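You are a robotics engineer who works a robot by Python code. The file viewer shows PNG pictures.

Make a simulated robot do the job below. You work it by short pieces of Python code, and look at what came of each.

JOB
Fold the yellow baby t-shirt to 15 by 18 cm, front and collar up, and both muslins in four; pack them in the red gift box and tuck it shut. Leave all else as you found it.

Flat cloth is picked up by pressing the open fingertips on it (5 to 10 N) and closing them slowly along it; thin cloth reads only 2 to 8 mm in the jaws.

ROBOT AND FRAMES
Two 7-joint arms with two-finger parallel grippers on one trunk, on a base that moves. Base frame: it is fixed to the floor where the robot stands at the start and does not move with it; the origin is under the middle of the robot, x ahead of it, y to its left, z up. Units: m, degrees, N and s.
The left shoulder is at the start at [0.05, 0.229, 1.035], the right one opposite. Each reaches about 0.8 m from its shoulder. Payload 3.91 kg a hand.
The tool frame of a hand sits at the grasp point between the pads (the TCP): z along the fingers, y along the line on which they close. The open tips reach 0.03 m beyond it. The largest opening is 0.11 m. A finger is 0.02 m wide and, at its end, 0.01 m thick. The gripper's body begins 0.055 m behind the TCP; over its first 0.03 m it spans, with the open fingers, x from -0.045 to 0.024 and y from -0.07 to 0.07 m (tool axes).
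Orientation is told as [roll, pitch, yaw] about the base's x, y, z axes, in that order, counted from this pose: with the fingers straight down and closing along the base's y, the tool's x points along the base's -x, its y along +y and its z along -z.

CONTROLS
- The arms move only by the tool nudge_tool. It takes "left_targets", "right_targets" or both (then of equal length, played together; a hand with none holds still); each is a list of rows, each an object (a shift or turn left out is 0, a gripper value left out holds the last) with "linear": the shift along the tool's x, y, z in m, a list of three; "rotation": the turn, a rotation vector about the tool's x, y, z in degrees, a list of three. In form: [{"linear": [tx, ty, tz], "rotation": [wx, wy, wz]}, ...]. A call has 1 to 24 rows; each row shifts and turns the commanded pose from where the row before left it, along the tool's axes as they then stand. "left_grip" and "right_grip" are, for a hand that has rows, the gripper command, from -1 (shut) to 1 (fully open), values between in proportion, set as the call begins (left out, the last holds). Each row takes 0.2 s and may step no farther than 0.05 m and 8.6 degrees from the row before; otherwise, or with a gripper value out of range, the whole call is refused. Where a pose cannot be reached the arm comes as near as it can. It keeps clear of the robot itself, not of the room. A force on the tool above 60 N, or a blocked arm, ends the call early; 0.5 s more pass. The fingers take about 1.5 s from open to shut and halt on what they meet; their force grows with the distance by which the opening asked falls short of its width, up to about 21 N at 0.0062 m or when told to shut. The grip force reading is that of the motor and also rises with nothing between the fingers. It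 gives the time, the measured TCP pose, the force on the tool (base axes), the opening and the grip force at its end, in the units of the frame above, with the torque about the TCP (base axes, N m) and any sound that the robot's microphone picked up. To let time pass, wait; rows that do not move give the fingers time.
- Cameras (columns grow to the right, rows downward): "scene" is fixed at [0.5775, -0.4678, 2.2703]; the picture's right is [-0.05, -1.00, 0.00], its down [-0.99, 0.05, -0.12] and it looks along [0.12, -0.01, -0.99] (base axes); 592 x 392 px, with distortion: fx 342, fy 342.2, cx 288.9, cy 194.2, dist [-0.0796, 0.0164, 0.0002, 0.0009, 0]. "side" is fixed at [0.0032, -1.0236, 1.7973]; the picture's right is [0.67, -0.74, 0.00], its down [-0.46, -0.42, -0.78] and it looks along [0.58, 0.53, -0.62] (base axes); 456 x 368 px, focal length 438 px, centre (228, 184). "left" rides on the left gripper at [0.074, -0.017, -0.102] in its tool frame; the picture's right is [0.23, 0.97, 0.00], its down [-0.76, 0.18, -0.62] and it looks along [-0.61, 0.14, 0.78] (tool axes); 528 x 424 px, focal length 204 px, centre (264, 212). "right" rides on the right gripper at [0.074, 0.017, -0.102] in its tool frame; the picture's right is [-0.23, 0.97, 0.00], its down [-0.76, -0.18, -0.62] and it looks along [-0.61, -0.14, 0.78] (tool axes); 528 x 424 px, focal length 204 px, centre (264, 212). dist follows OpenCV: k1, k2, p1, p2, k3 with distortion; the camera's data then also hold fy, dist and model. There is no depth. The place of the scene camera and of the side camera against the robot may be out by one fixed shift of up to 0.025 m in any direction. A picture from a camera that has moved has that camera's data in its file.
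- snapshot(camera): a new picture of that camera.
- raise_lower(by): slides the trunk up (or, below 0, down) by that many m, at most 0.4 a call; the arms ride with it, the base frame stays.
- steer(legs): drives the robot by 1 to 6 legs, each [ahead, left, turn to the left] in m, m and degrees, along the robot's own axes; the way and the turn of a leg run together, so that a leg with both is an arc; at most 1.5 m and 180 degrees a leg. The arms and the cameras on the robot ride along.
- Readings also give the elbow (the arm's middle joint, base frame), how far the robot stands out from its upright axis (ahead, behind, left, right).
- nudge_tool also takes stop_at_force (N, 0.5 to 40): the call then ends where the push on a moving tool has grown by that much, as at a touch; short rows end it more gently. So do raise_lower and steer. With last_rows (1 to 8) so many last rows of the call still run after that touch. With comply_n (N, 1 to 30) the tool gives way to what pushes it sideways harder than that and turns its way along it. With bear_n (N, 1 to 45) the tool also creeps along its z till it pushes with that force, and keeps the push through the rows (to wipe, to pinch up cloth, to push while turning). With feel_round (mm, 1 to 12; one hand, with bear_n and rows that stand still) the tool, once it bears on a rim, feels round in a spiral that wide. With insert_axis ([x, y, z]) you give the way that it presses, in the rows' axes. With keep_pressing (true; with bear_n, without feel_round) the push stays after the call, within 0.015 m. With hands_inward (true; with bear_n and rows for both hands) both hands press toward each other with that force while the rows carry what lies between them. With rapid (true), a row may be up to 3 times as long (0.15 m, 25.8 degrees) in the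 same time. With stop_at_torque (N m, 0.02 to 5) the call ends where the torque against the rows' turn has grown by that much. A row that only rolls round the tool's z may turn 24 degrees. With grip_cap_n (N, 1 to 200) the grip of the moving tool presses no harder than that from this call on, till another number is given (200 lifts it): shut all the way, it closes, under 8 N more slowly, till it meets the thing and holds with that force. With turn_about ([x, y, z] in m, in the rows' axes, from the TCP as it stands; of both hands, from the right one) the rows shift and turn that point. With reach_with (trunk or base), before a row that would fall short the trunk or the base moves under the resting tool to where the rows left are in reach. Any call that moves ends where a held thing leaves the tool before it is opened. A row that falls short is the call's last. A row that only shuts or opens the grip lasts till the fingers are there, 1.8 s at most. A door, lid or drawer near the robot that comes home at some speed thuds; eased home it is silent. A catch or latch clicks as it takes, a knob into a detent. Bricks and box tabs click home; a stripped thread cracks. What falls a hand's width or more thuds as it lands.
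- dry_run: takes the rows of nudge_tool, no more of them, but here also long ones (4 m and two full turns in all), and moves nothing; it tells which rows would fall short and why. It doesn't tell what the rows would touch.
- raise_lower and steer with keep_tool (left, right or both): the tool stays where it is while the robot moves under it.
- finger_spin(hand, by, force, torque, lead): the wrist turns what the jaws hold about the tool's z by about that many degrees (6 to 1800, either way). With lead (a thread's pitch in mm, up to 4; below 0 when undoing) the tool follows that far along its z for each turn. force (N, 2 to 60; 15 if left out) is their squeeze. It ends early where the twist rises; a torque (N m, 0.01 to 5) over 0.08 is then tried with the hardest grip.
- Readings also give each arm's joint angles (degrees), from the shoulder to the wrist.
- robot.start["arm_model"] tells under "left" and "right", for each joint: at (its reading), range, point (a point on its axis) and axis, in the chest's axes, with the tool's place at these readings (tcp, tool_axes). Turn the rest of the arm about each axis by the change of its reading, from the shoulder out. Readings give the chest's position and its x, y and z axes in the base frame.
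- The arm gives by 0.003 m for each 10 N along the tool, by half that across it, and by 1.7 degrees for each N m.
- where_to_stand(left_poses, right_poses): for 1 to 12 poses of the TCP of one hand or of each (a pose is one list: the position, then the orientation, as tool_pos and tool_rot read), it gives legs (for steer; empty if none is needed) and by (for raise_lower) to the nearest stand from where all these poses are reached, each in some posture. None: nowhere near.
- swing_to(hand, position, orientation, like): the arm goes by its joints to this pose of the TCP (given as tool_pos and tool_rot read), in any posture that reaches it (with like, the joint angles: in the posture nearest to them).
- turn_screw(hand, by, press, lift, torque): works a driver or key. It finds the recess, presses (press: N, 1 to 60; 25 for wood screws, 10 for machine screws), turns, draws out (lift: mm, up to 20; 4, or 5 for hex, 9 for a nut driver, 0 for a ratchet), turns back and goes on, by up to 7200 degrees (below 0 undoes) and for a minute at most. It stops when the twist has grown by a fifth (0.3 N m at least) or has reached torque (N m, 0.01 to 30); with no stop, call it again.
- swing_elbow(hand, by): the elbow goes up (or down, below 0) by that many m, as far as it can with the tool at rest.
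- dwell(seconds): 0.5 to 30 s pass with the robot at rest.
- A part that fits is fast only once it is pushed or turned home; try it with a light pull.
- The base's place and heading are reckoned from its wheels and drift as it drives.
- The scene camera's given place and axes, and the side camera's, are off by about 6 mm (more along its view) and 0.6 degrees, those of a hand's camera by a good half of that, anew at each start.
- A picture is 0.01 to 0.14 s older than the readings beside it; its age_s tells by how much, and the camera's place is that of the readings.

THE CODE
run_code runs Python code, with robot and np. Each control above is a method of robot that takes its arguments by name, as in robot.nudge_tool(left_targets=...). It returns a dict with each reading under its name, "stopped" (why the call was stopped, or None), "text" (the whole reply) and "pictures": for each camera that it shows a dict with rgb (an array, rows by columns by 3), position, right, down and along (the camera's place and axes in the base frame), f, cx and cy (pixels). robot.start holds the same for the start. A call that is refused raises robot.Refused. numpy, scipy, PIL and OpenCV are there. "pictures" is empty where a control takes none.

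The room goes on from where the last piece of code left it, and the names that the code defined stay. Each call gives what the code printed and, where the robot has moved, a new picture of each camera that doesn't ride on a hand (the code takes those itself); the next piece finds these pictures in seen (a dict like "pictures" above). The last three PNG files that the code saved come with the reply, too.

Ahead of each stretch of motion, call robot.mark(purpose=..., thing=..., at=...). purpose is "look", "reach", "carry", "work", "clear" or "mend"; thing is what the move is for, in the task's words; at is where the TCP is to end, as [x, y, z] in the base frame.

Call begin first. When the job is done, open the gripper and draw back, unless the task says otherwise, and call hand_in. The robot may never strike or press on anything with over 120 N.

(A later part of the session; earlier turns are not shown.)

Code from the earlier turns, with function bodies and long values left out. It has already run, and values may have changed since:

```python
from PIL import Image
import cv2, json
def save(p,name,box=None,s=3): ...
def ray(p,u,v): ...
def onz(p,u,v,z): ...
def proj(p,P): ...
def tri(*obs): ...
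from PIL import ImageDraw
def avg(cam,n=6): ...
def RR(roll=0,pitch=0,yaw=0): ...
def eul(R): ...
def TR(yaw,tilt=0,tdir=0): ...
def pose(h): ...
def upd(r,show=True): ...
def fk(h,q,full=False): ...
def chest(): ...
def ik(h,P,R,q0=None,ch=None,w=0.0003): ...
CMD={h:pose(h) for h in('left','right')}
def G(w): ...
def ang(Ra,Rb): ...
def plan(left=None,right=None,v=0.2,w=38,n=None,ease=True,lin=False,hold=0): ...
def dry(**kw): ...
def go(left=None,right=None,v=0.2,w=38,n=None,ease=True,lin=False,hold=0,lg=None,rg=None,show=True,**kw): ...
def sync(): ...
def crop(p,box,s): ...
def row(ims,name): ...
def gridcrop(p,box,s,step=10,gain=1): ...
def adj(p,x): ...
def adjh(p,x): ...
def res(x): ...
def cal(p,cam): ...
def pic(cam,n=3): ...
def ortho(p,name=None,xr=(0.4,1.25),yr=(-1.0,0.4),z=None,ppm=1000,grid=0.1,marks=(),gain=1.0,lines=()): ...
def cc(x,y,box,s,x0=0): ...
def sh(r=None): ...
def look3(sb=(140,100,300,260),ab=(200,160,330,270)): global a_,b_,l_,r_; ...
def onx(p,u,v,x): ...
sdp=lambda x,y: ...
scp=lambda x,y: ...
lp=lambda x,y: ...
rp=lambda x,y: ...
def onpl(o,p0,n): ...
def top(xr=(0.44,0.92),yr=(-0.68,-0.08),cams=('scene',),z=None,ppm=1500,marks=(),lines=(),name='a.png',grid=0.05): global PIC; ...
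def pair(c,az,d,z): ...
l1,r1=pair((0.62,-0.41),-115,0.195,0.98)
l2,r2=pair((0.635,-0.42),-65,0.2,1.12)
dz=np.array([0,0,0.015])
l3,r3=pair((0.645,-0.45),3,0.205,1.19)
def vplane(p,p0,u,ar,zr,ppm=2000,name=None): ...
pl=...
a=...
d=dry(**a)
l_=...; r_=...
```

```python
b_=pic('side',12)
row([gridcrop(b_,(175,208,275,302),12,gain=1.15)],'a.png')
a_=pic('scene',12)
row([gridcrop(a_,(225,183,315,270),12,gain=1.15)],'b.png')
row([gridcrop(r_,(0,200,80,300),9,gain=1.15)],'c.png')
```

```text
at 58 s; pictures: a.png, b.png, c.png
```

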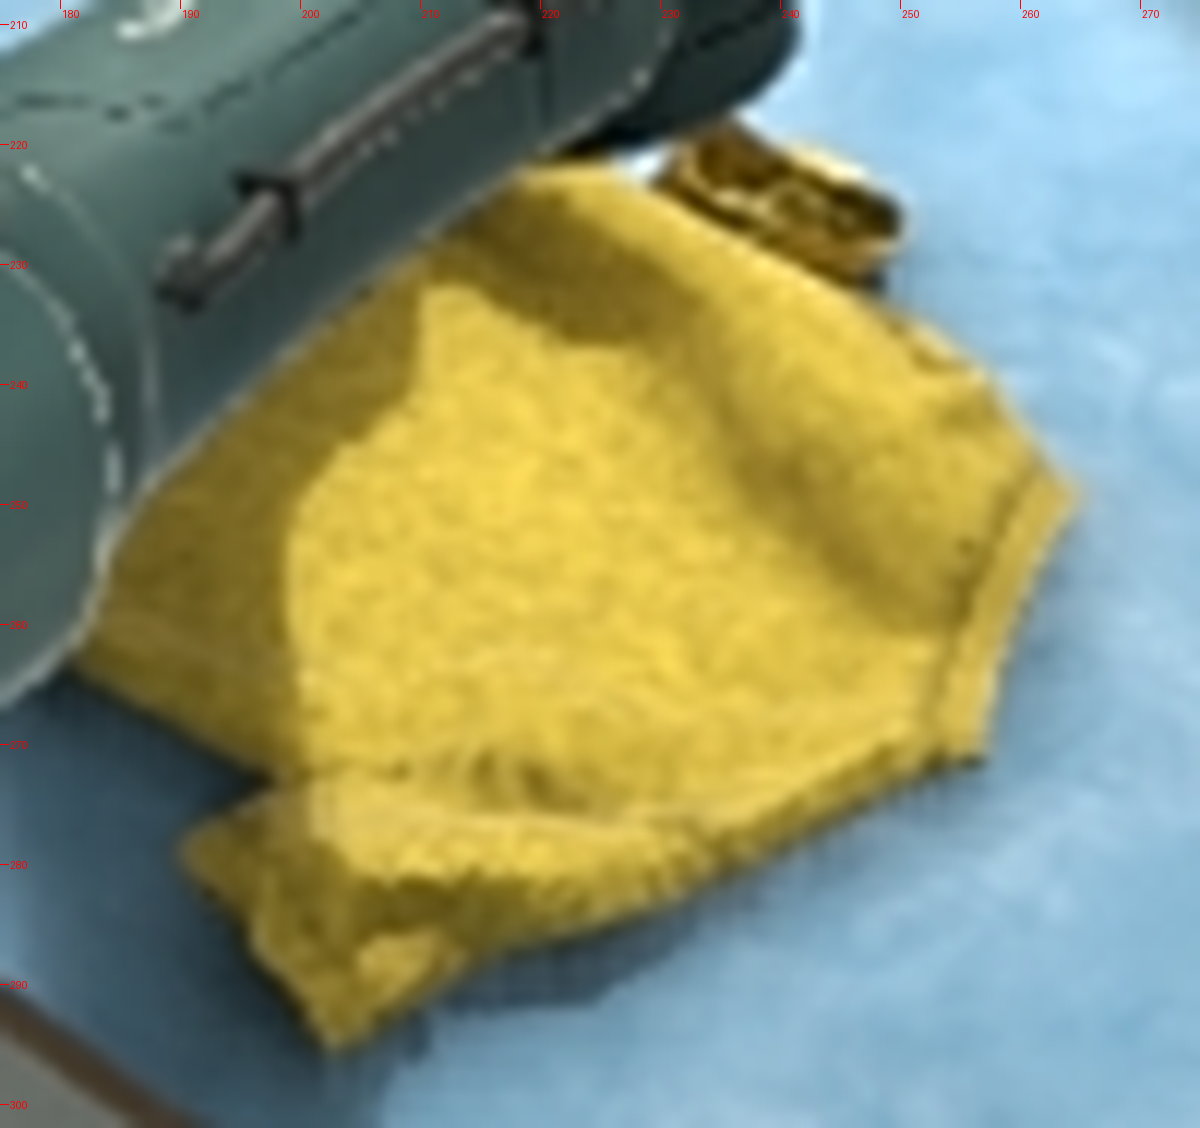

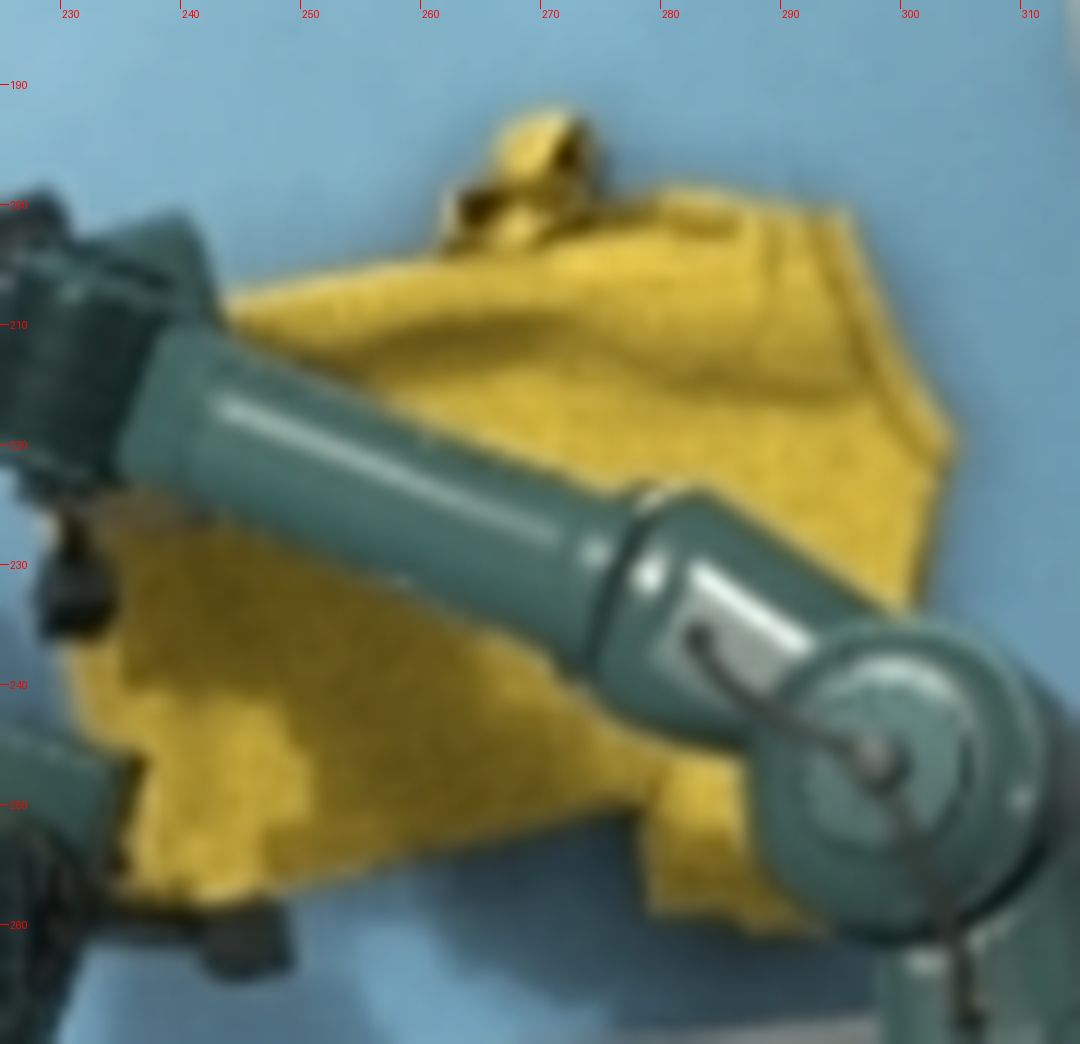

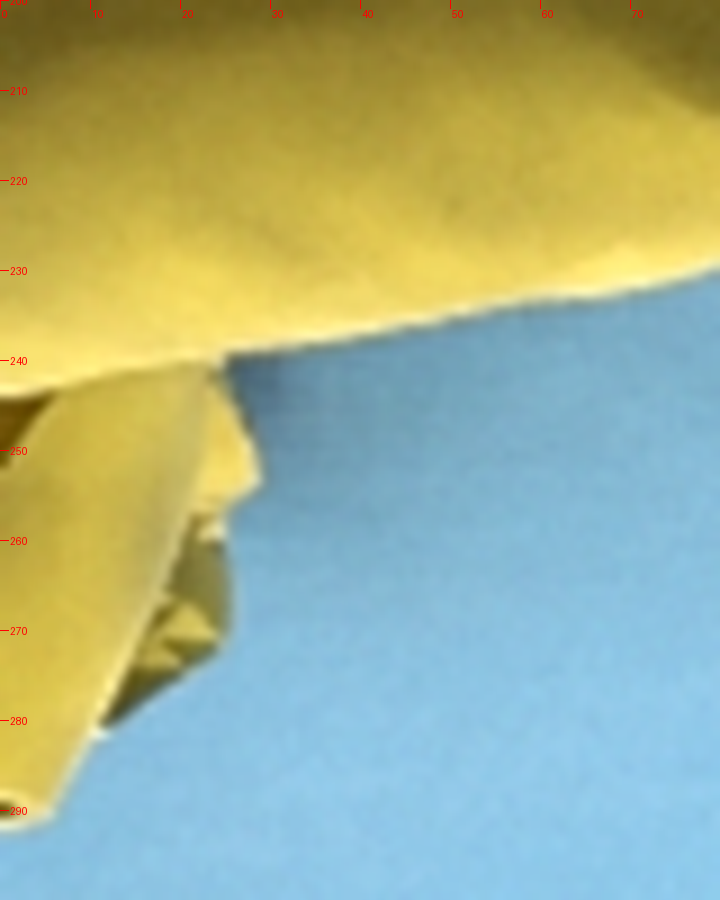

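```python
robot.mark(purpose='clear',thing='yellow baby t-shirt',at=[0.53,-0.18,0.90])
go(left=[CMD['left'][0]],right=[CMD['right'][0]],n=1,hold=2,lg=0.035,rg=0.035,show=False)
robot.mark(purpose='reach',thing='yellow baby t-shirt',at=[0.79,-0.37,0.84])
a=dict(left=[([0.535,-0.19,0.90],TR(62,5,-70)),([0.56,-0.18,1.0],TR(-10)),([0.60,-0.22,1.06],TR(-80))],right=[([0.755,-0.19,0.90],TR(15,20,50)),([0.77,-0.33,0.98],TR(0,12,40)),([0.80,-0.43,1.0],TR(-15,5,20))])
d=dry(**a)
r=go(**a,v=0.2,w=42)
top(cams=('scene','left'),z=0.808,xr=(0.42,0.88),yr=(-0.66,-0.10),ppm=1600)
top(cams=('right','side'),z=0.808,xr=(0.42,0.88),yr=(-0.66,-0.10),ppm=1600,name='b.png')
```

```text
dry 22 rows: every row is in reach
t 63.5 stop None
  left [0.6004, -0.2189, 1.0592] [-0.4, -0.1, -80.0] F [-0.1, 0.1, -0.1] gap 0.0346 gf 0.0 q [108, 30, -104, 111, 103, -81, -6] el [0.5  0.06 1.29]
  right [0.8004, -0.431, 0.9987] [3.2, -4.1, -15.2] F [0.1, 0.1, -0.4] gap 0.0353 gf 0.0 q [94, 24, -103, 68, -84, 76, -118] el [ 0.57 -0.64  1.23]
  !! ["left joints allow a turn about the tool's z of: [160.0, -200.0]", "right joints allow a turn about the tool's z of: [290.0, -50.0]"]
at 63 s; pictures: scene, side, a.png, b.png
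```

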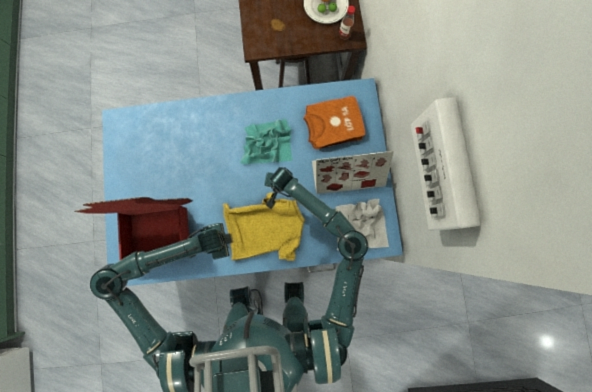

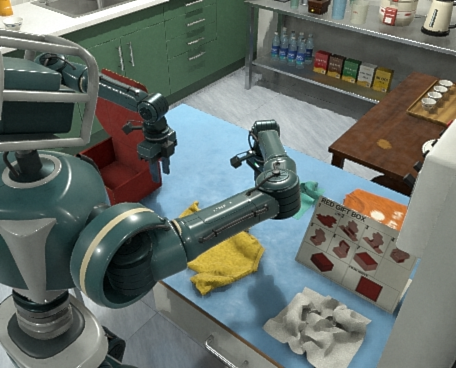

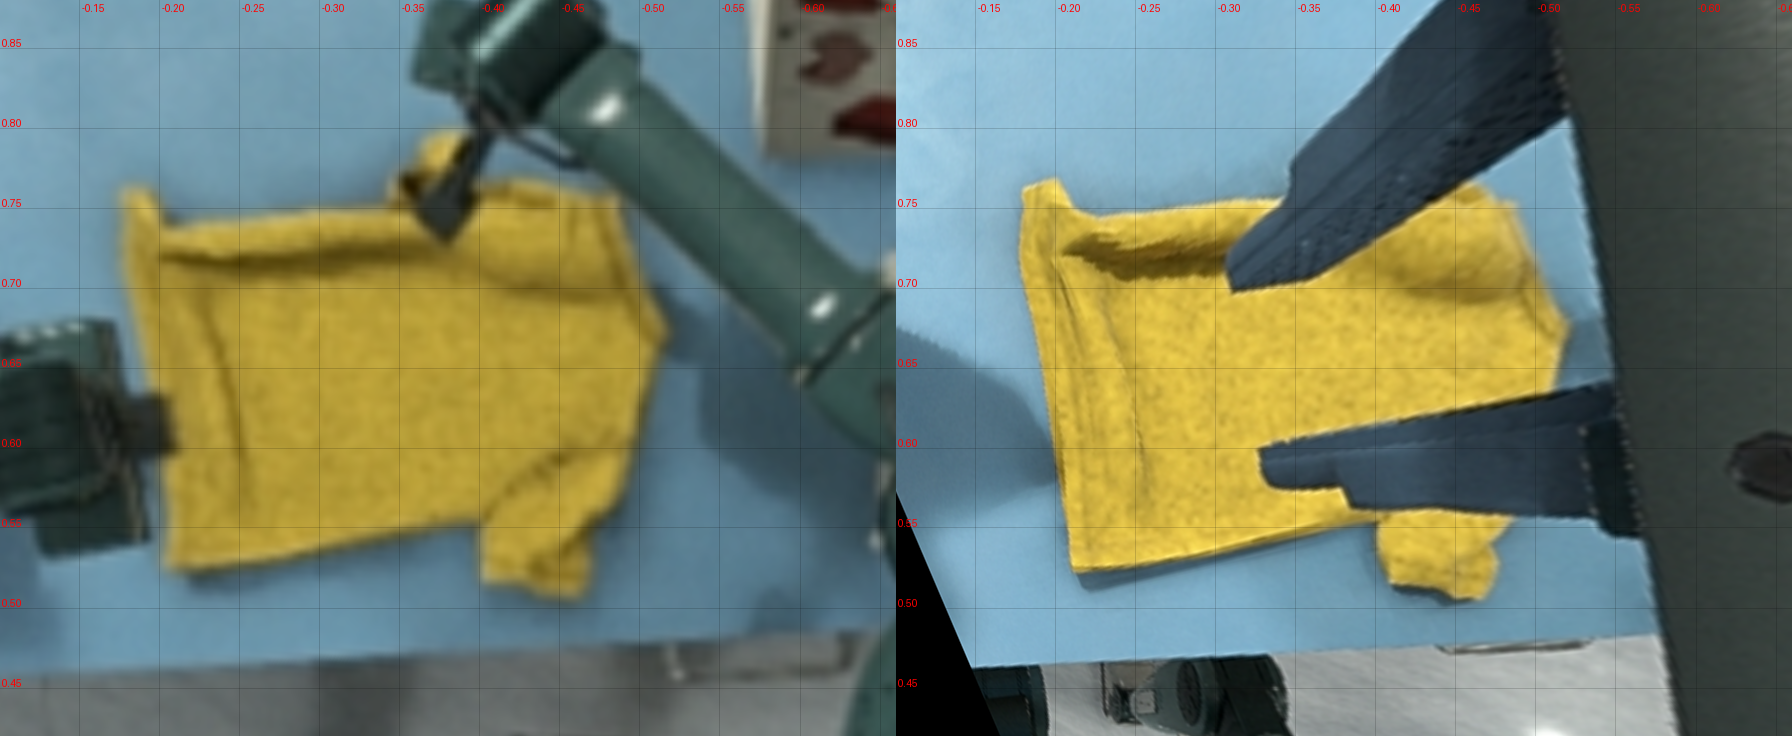

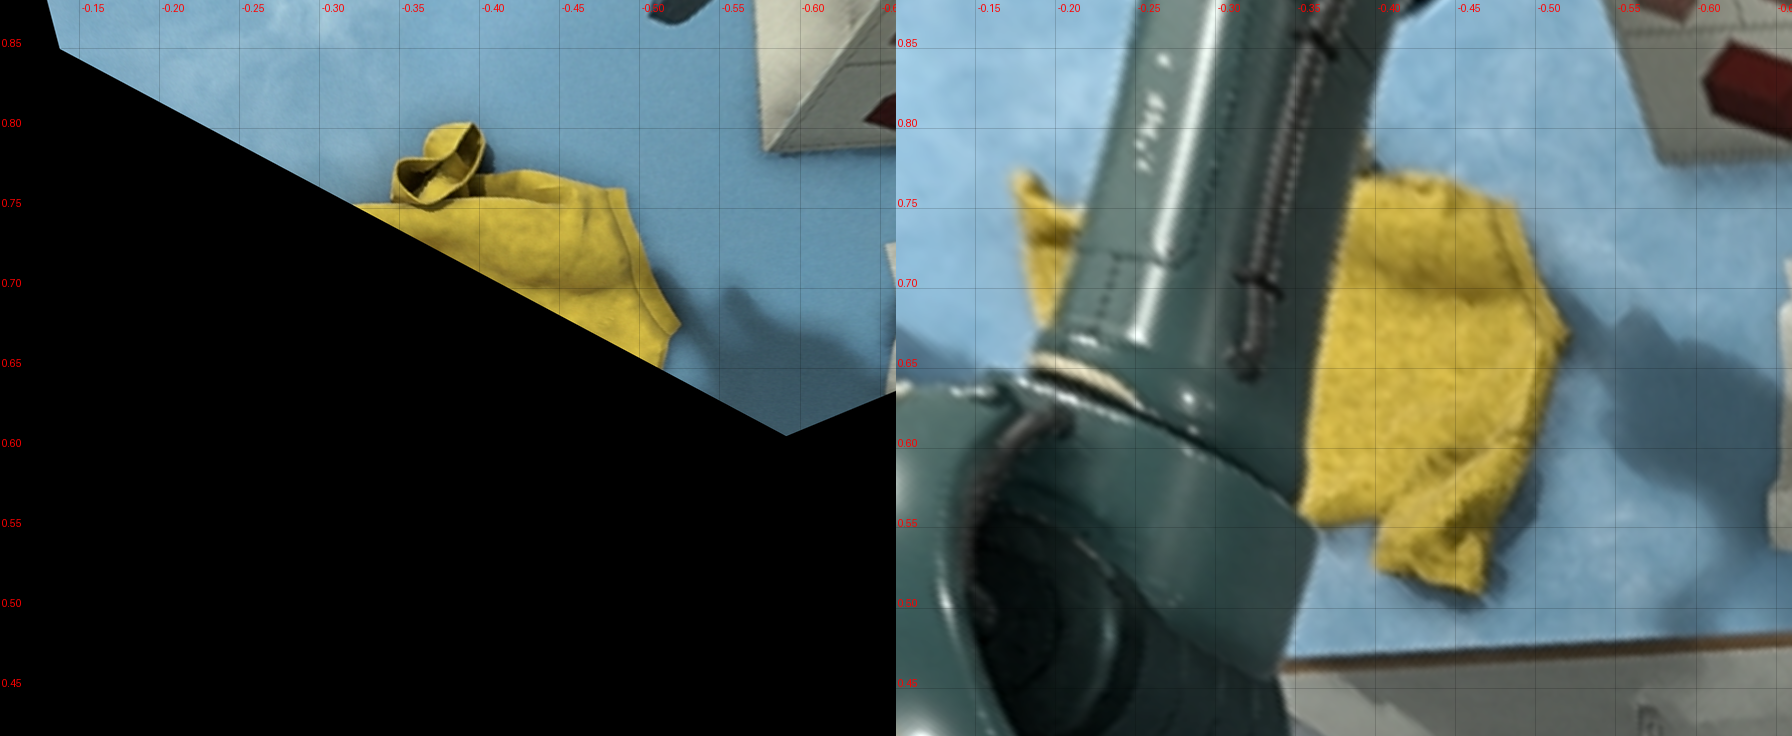

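```python
r_=pic('right',3);l_=pic('left',3)
print(proj(r_,[0.78,-0.37,0.81]),proj(l_,[0.53,-0.43,0.81]))
row([gridcrop(r_,(140,0,340,130),6,gain=1.2),gridcrop(l_,(160,140,260,260),6.5)],'a.png')
save(l_,'b.png',None,2.5)
```

```text
[[295.42075324  61.2703385 ]] [[194.03814702 195.80802848]]
at 63 s; pictures: a.png, b.png
```

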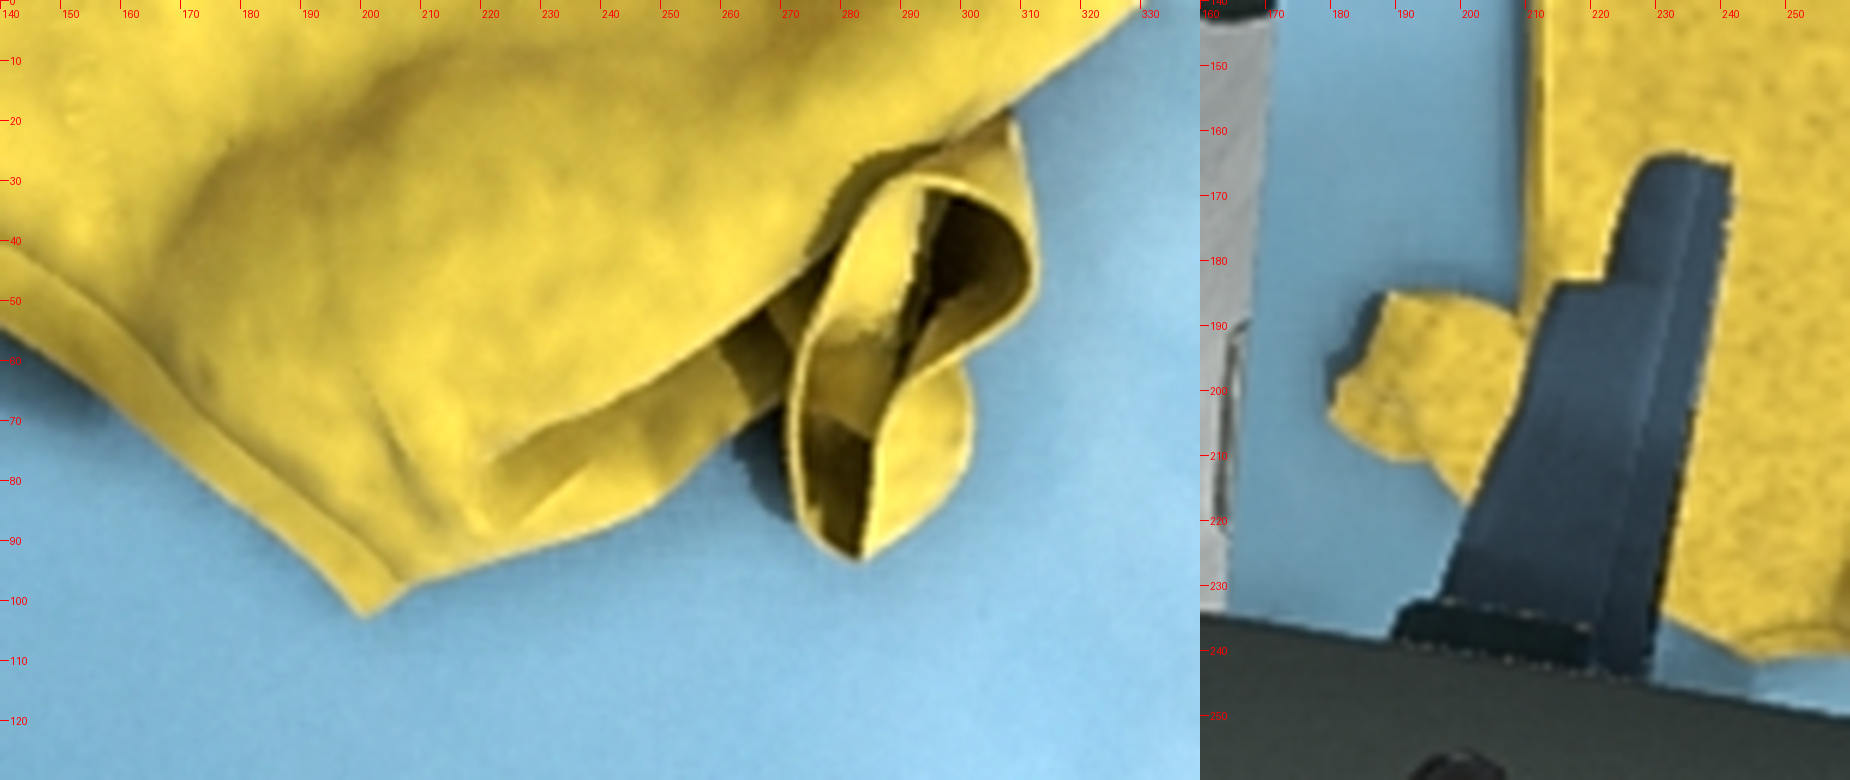

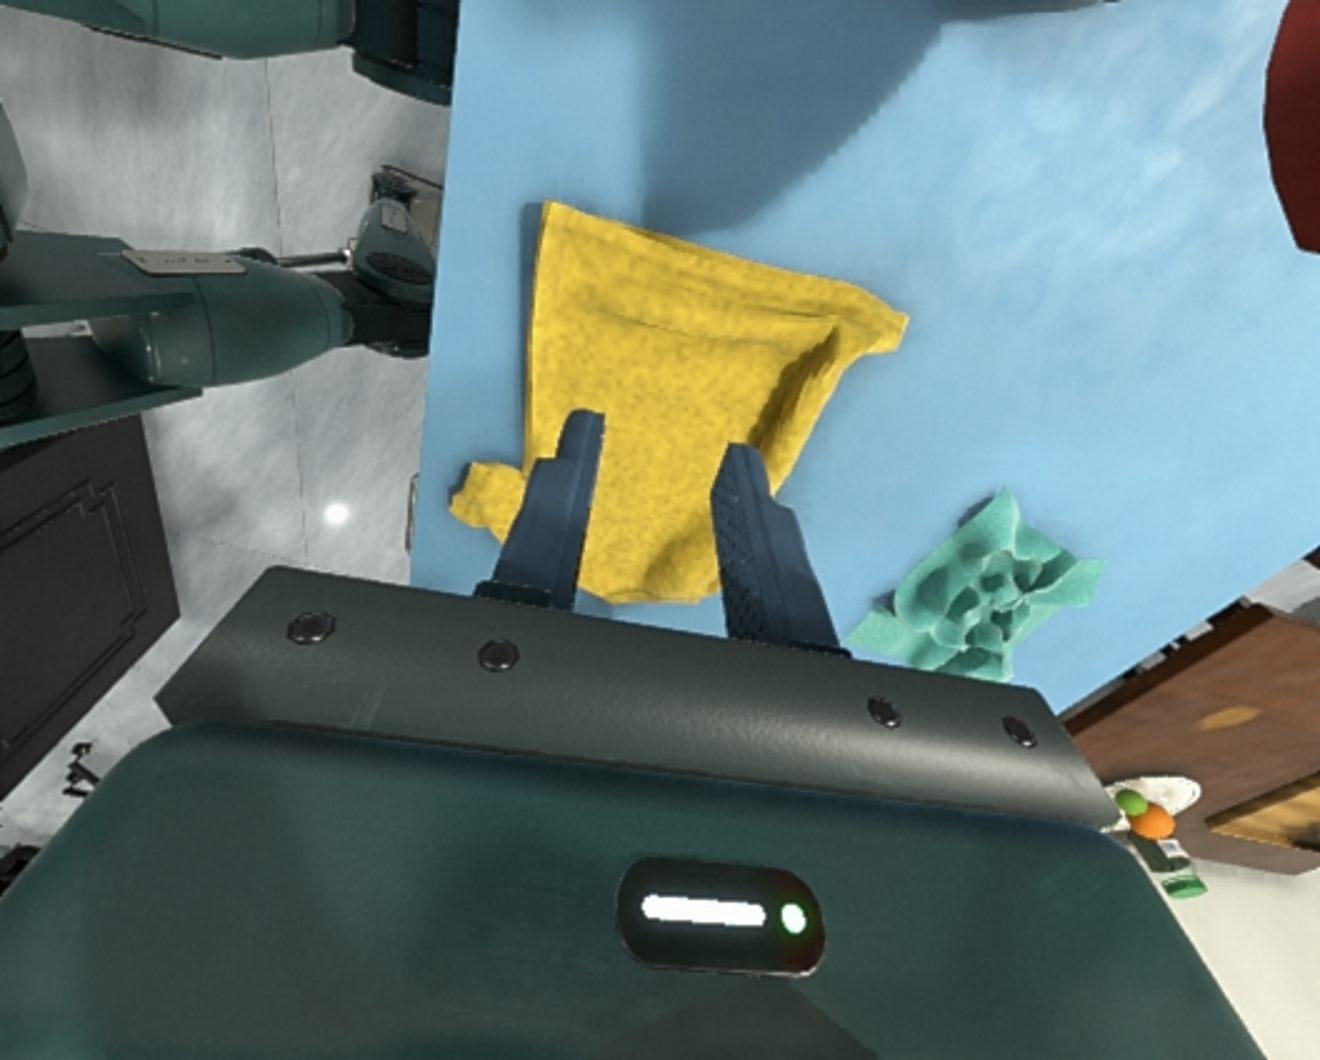

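```python
print(tri((r_,283,93.5),(b_,250,226)),tri((r_,283,93.5),(a_,271.5,192.5),(b_,250,226)))
a=dict(left=[([0.66,-0.22,1.0],TR(0)),([0.725,-0.21,0.96],TR(70))],right=[([0.792,-0.39,0.90],TR(-35,8,20)),([0.787,-0.383,0.836],TR(-42,8,20))])
d=dry(**a)
r=go(**a,v=0.15,w=42,rg=0.045,lg=0.04)
p1=pic('right',2)
row([gridcrop(p1,(150,40,380,260),4,20)],'a.png')
```

```text
(array([ 0.7991, -0.3936,  0.812 ]), [0.0035, 0.0035]) (array([ 0.7993, -0.3901,  0.8097]), [0.0065, 0.0058, 0.0012])
dry 21 rows: every row is in reach
t 67.8 stop None
  left [0.7254, -0.2107, 0.9607] [-0.4, -0.1, 70.1] F [-0.3, 0.2, 0.2] gap 0.0396 gf 0.1 q [99, 18, -116, 78, 104, -69, 123] el [0.54 0.   1.25]
  right [0.7866, -0.3832, 0.8363] [7.1, -3.8, -41.9] F [0.0, 0.3, 0.6] gap 0.0454 gf 0.1 q [79, 14, -109, 59, -93, 59, -86] el [ 0.57 -0.59  1.15]
  !! ["left joints allow a turn about the tool's z of: [290.0, -50.0]", "right joints allow a turn about the tool's z of: [260.0, -80.0]"]
at 68 s; pictures: scene, side, a.png
```

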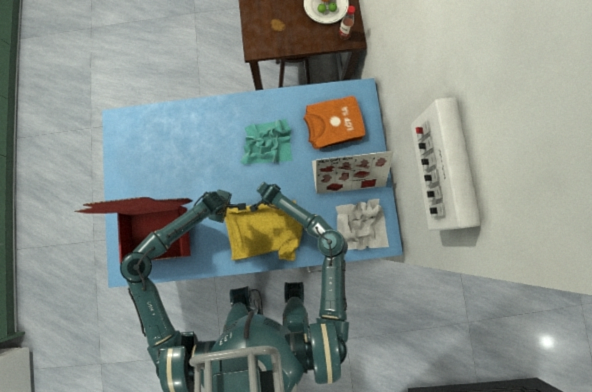

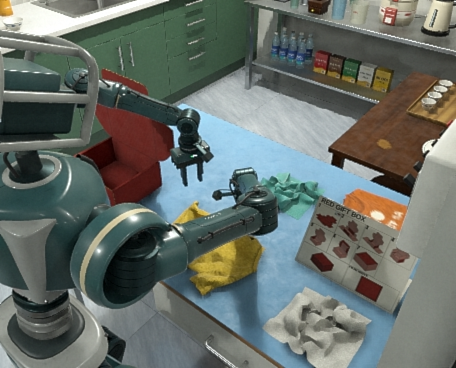

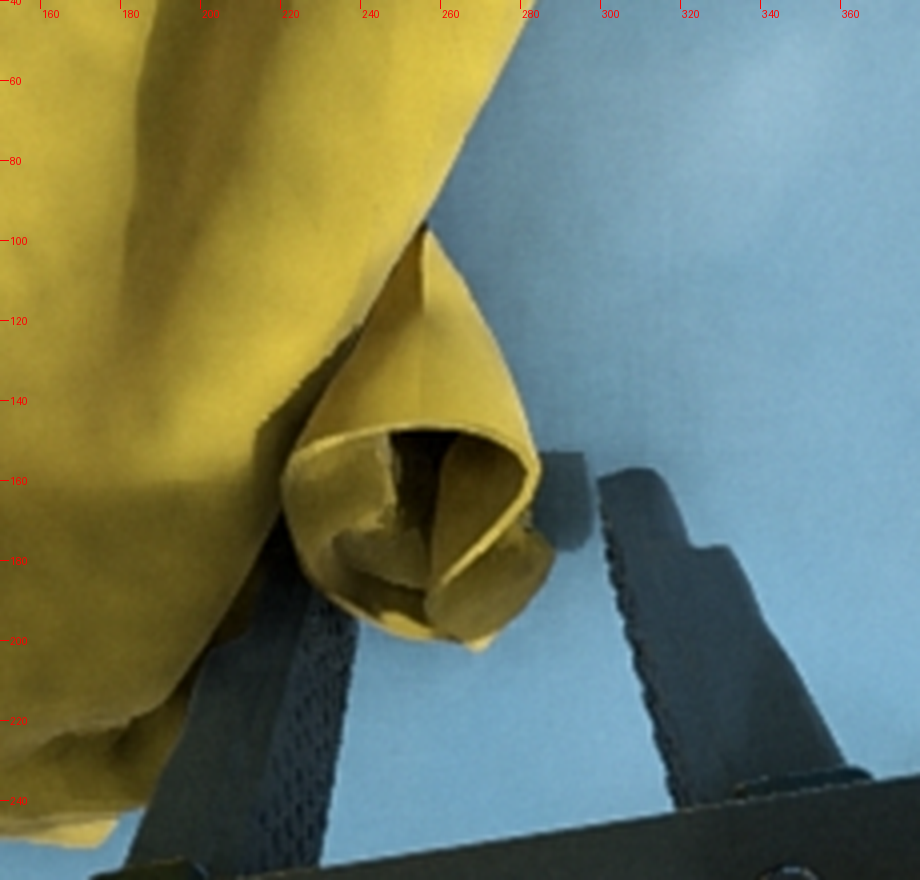

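```python
go(right=[CMD['right'][0]],n=1,rg=0.0)
robot.mark(purpose='work',thing='yellow baby t-shirt',at=[0.87,-0.43,0.845])
a=dict(right=[([0.825,-0.405,0.86],TR(-60,15,15)),([0.872,-0.43,0.848],TR(-78,22,12))])
dry(**a);r=go(**a,v=0.07)
top(cams=('scene','left'),z=0.808,xr=(0.46,0.94),yr=(-0.62,-0.12),ppm=1750)
```

```text
t 68.7 stop None
  left [0.7256, -0.2105, 0.9609] [-0.4, -0.1, 69.9] F [-0.2, 0.2, 0.2] gap 0.0396 gf 0.0 q [99, 18, -116, 79, 104, -69, 123] el [0.54 0.   1.25]
  right [0.7865, -0.3831, 0.8363] [7.1, -3.8, -41.9] F [0.1, 0.2, -0.1] gap 0.0036 gf 20.7 q [79, 14, -109, 59, -93, 59, -86] el [ 0.57 -0.59  1.15]
  !! ["right joints allow a turn about the tool's z of: [260.0, -80.0]"]
dry 7 rows: every row is in reach
t 70.9 stop None
  left [0.7256, -0.2105, 0.9608] [-0.4, -0.1, 69.9] F [-0.3, 0.1, 0.2] gap 0.0396 gf 0.0 q [99, 18, -116, 79, 104, -69, 123] el [0.54 0.   1.25]
  right [0.8723, -0.43, 0.8476] [21.7, 0.0, -78.2] F [0.3, 0.4, -0.6] gap 0.0036 gf 21.1 q [77, 14, -107, 46, -97, 48, -59] el [ 0.57 -0.59  1.14]
  !! ["right joints allow a turn about the tool's z of: [230.0, -110.0]"]
at 71 s; pictures: scene, side, a.png
```

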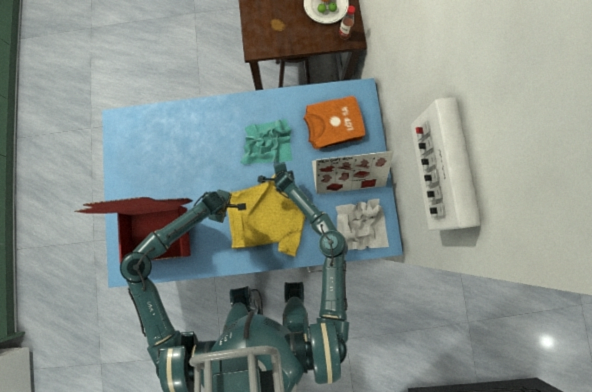

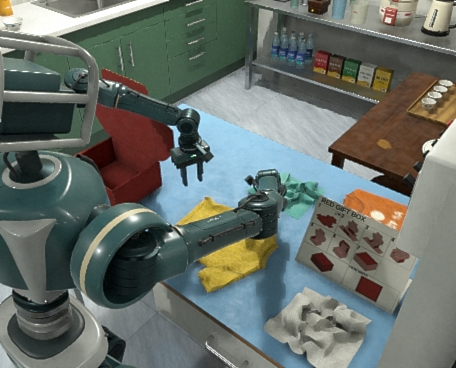

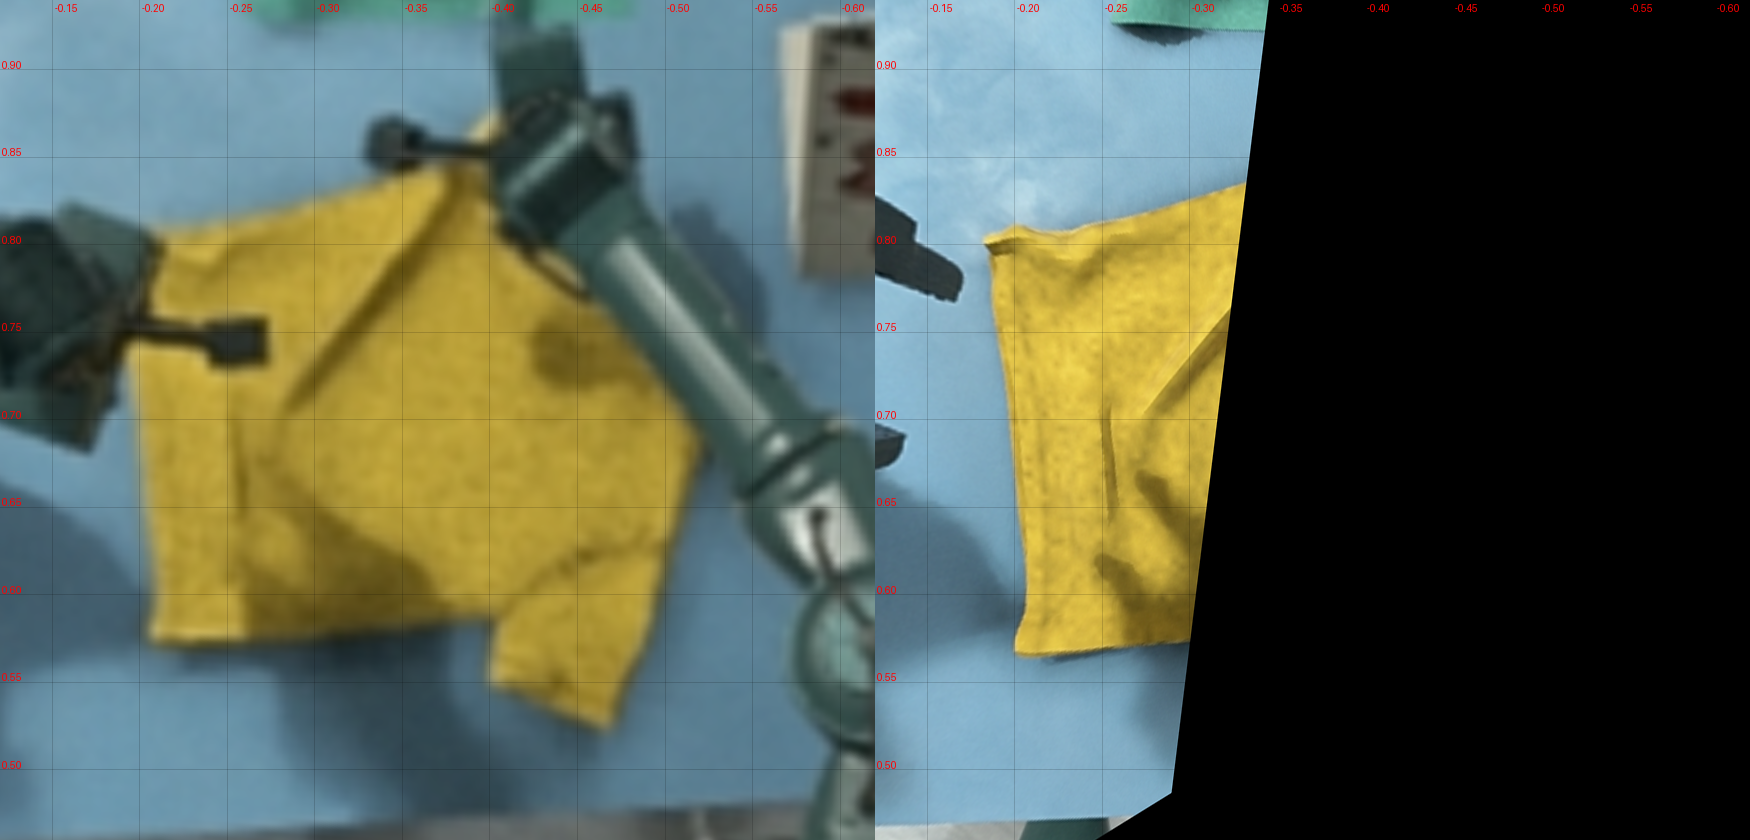

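```python
top(cams=('right','side'),z=0.808,xr=(0.46,0.94),yr=(-0.62,-0.12),ppm=1750)
save(PIC['right'],'b.png',None,2.5)
```

```text
at 71 s; pictures: a.png, b.png
```

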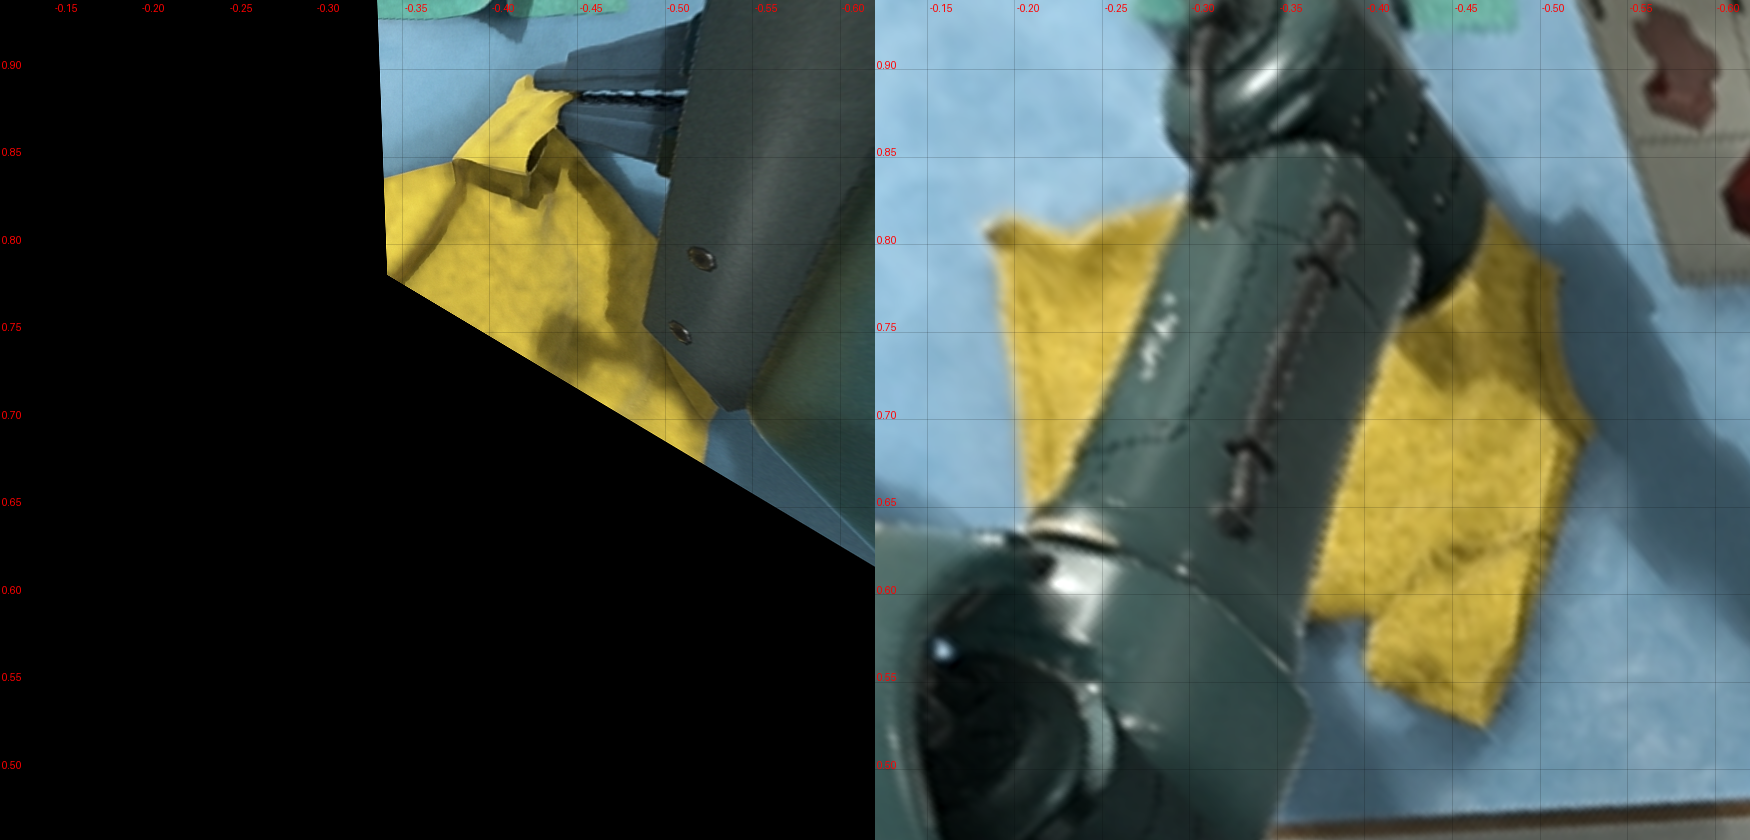

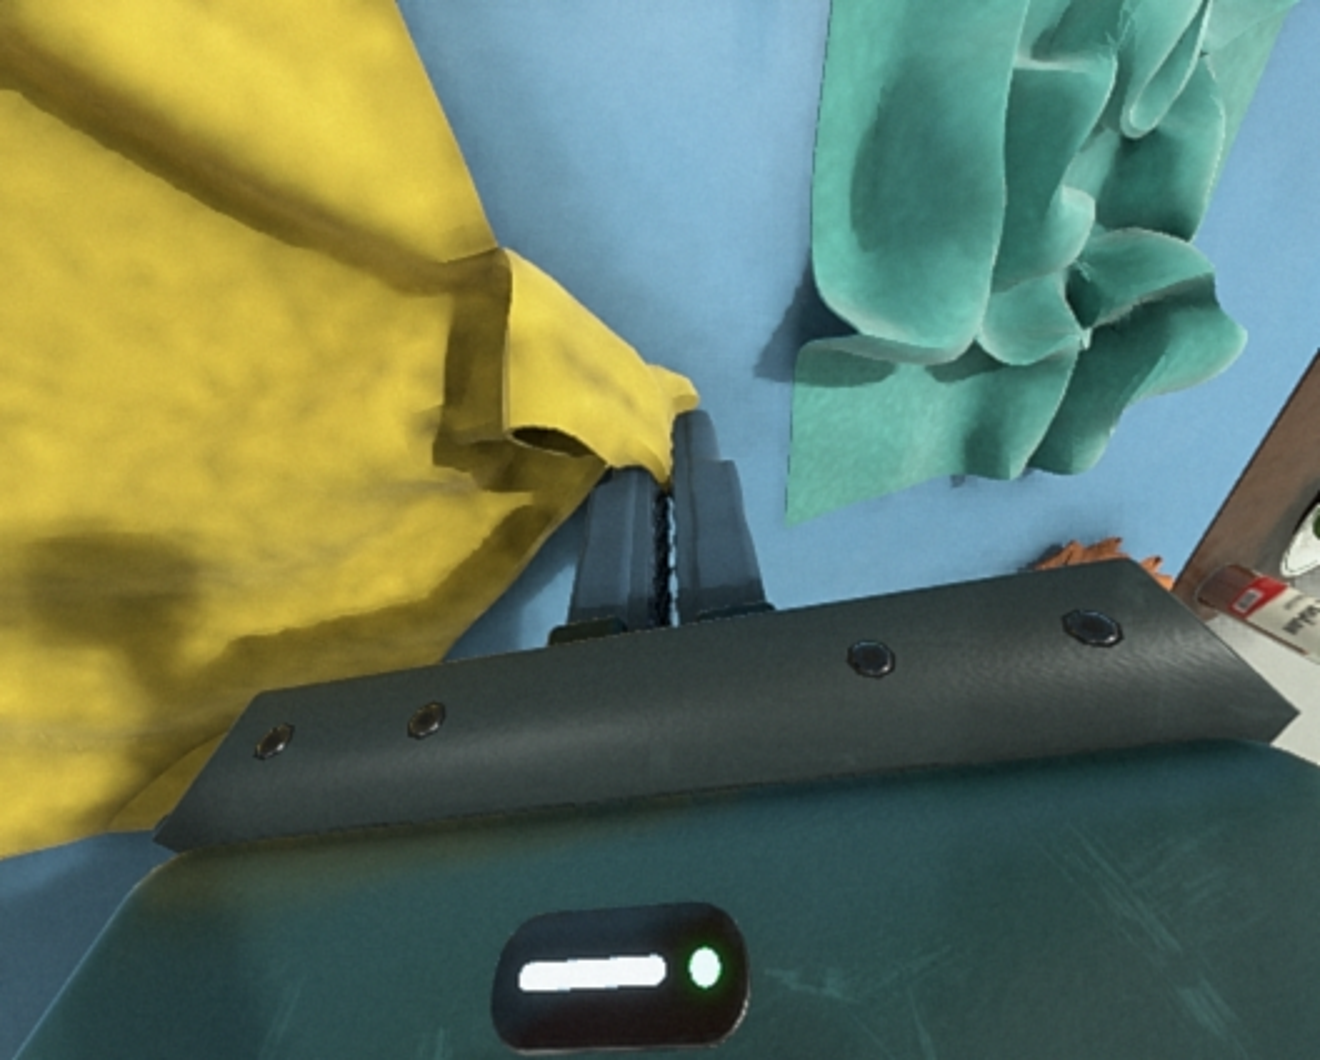

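```python
robot.mark(purpose='clear',thing='yellow baby t-shirt',at=[0.87,-0.44,0.93])
go(right=[CMD['right'][0]],n=1,hold=2,rg=0.04,show=False)
r=go(right=[([0.865,-0.445,0.925],TR(-75,18,12))],v=0.12)
top(cams=('right','scene'),z=0.808,xr=(0.66,0.98),yr=(-0.58,-0.26),ppm=2700)
save(PIC['right'],'b.png',(100,40,400,280),4)
```

```text
t 73.6 stop None
  left [0.7255, -0.2106, 0.9608] [-0.4, -0.1, 69.9] F [-0.2, 0.2, 0.2] gap 0.0396 gf 0.1 q [99, 18, -116, 79, 104, -69, 123] el [0.54 0.   1.25]
  right [0.8652, -0.445, 0.9252] [18.1, -1.0, -75.3] F [0.6, 0.3, -0.6] gap 0.0396 gf 0.1 q [86, 20, -105, 56, -94, 58, -62] el [ 0.57 -0.62  1.18]
  !! ["right joints allow a turn about the tool's z of: [230.0, -110.0]"]
at 74 s; pictures: scene, side, a.png, b.png
```

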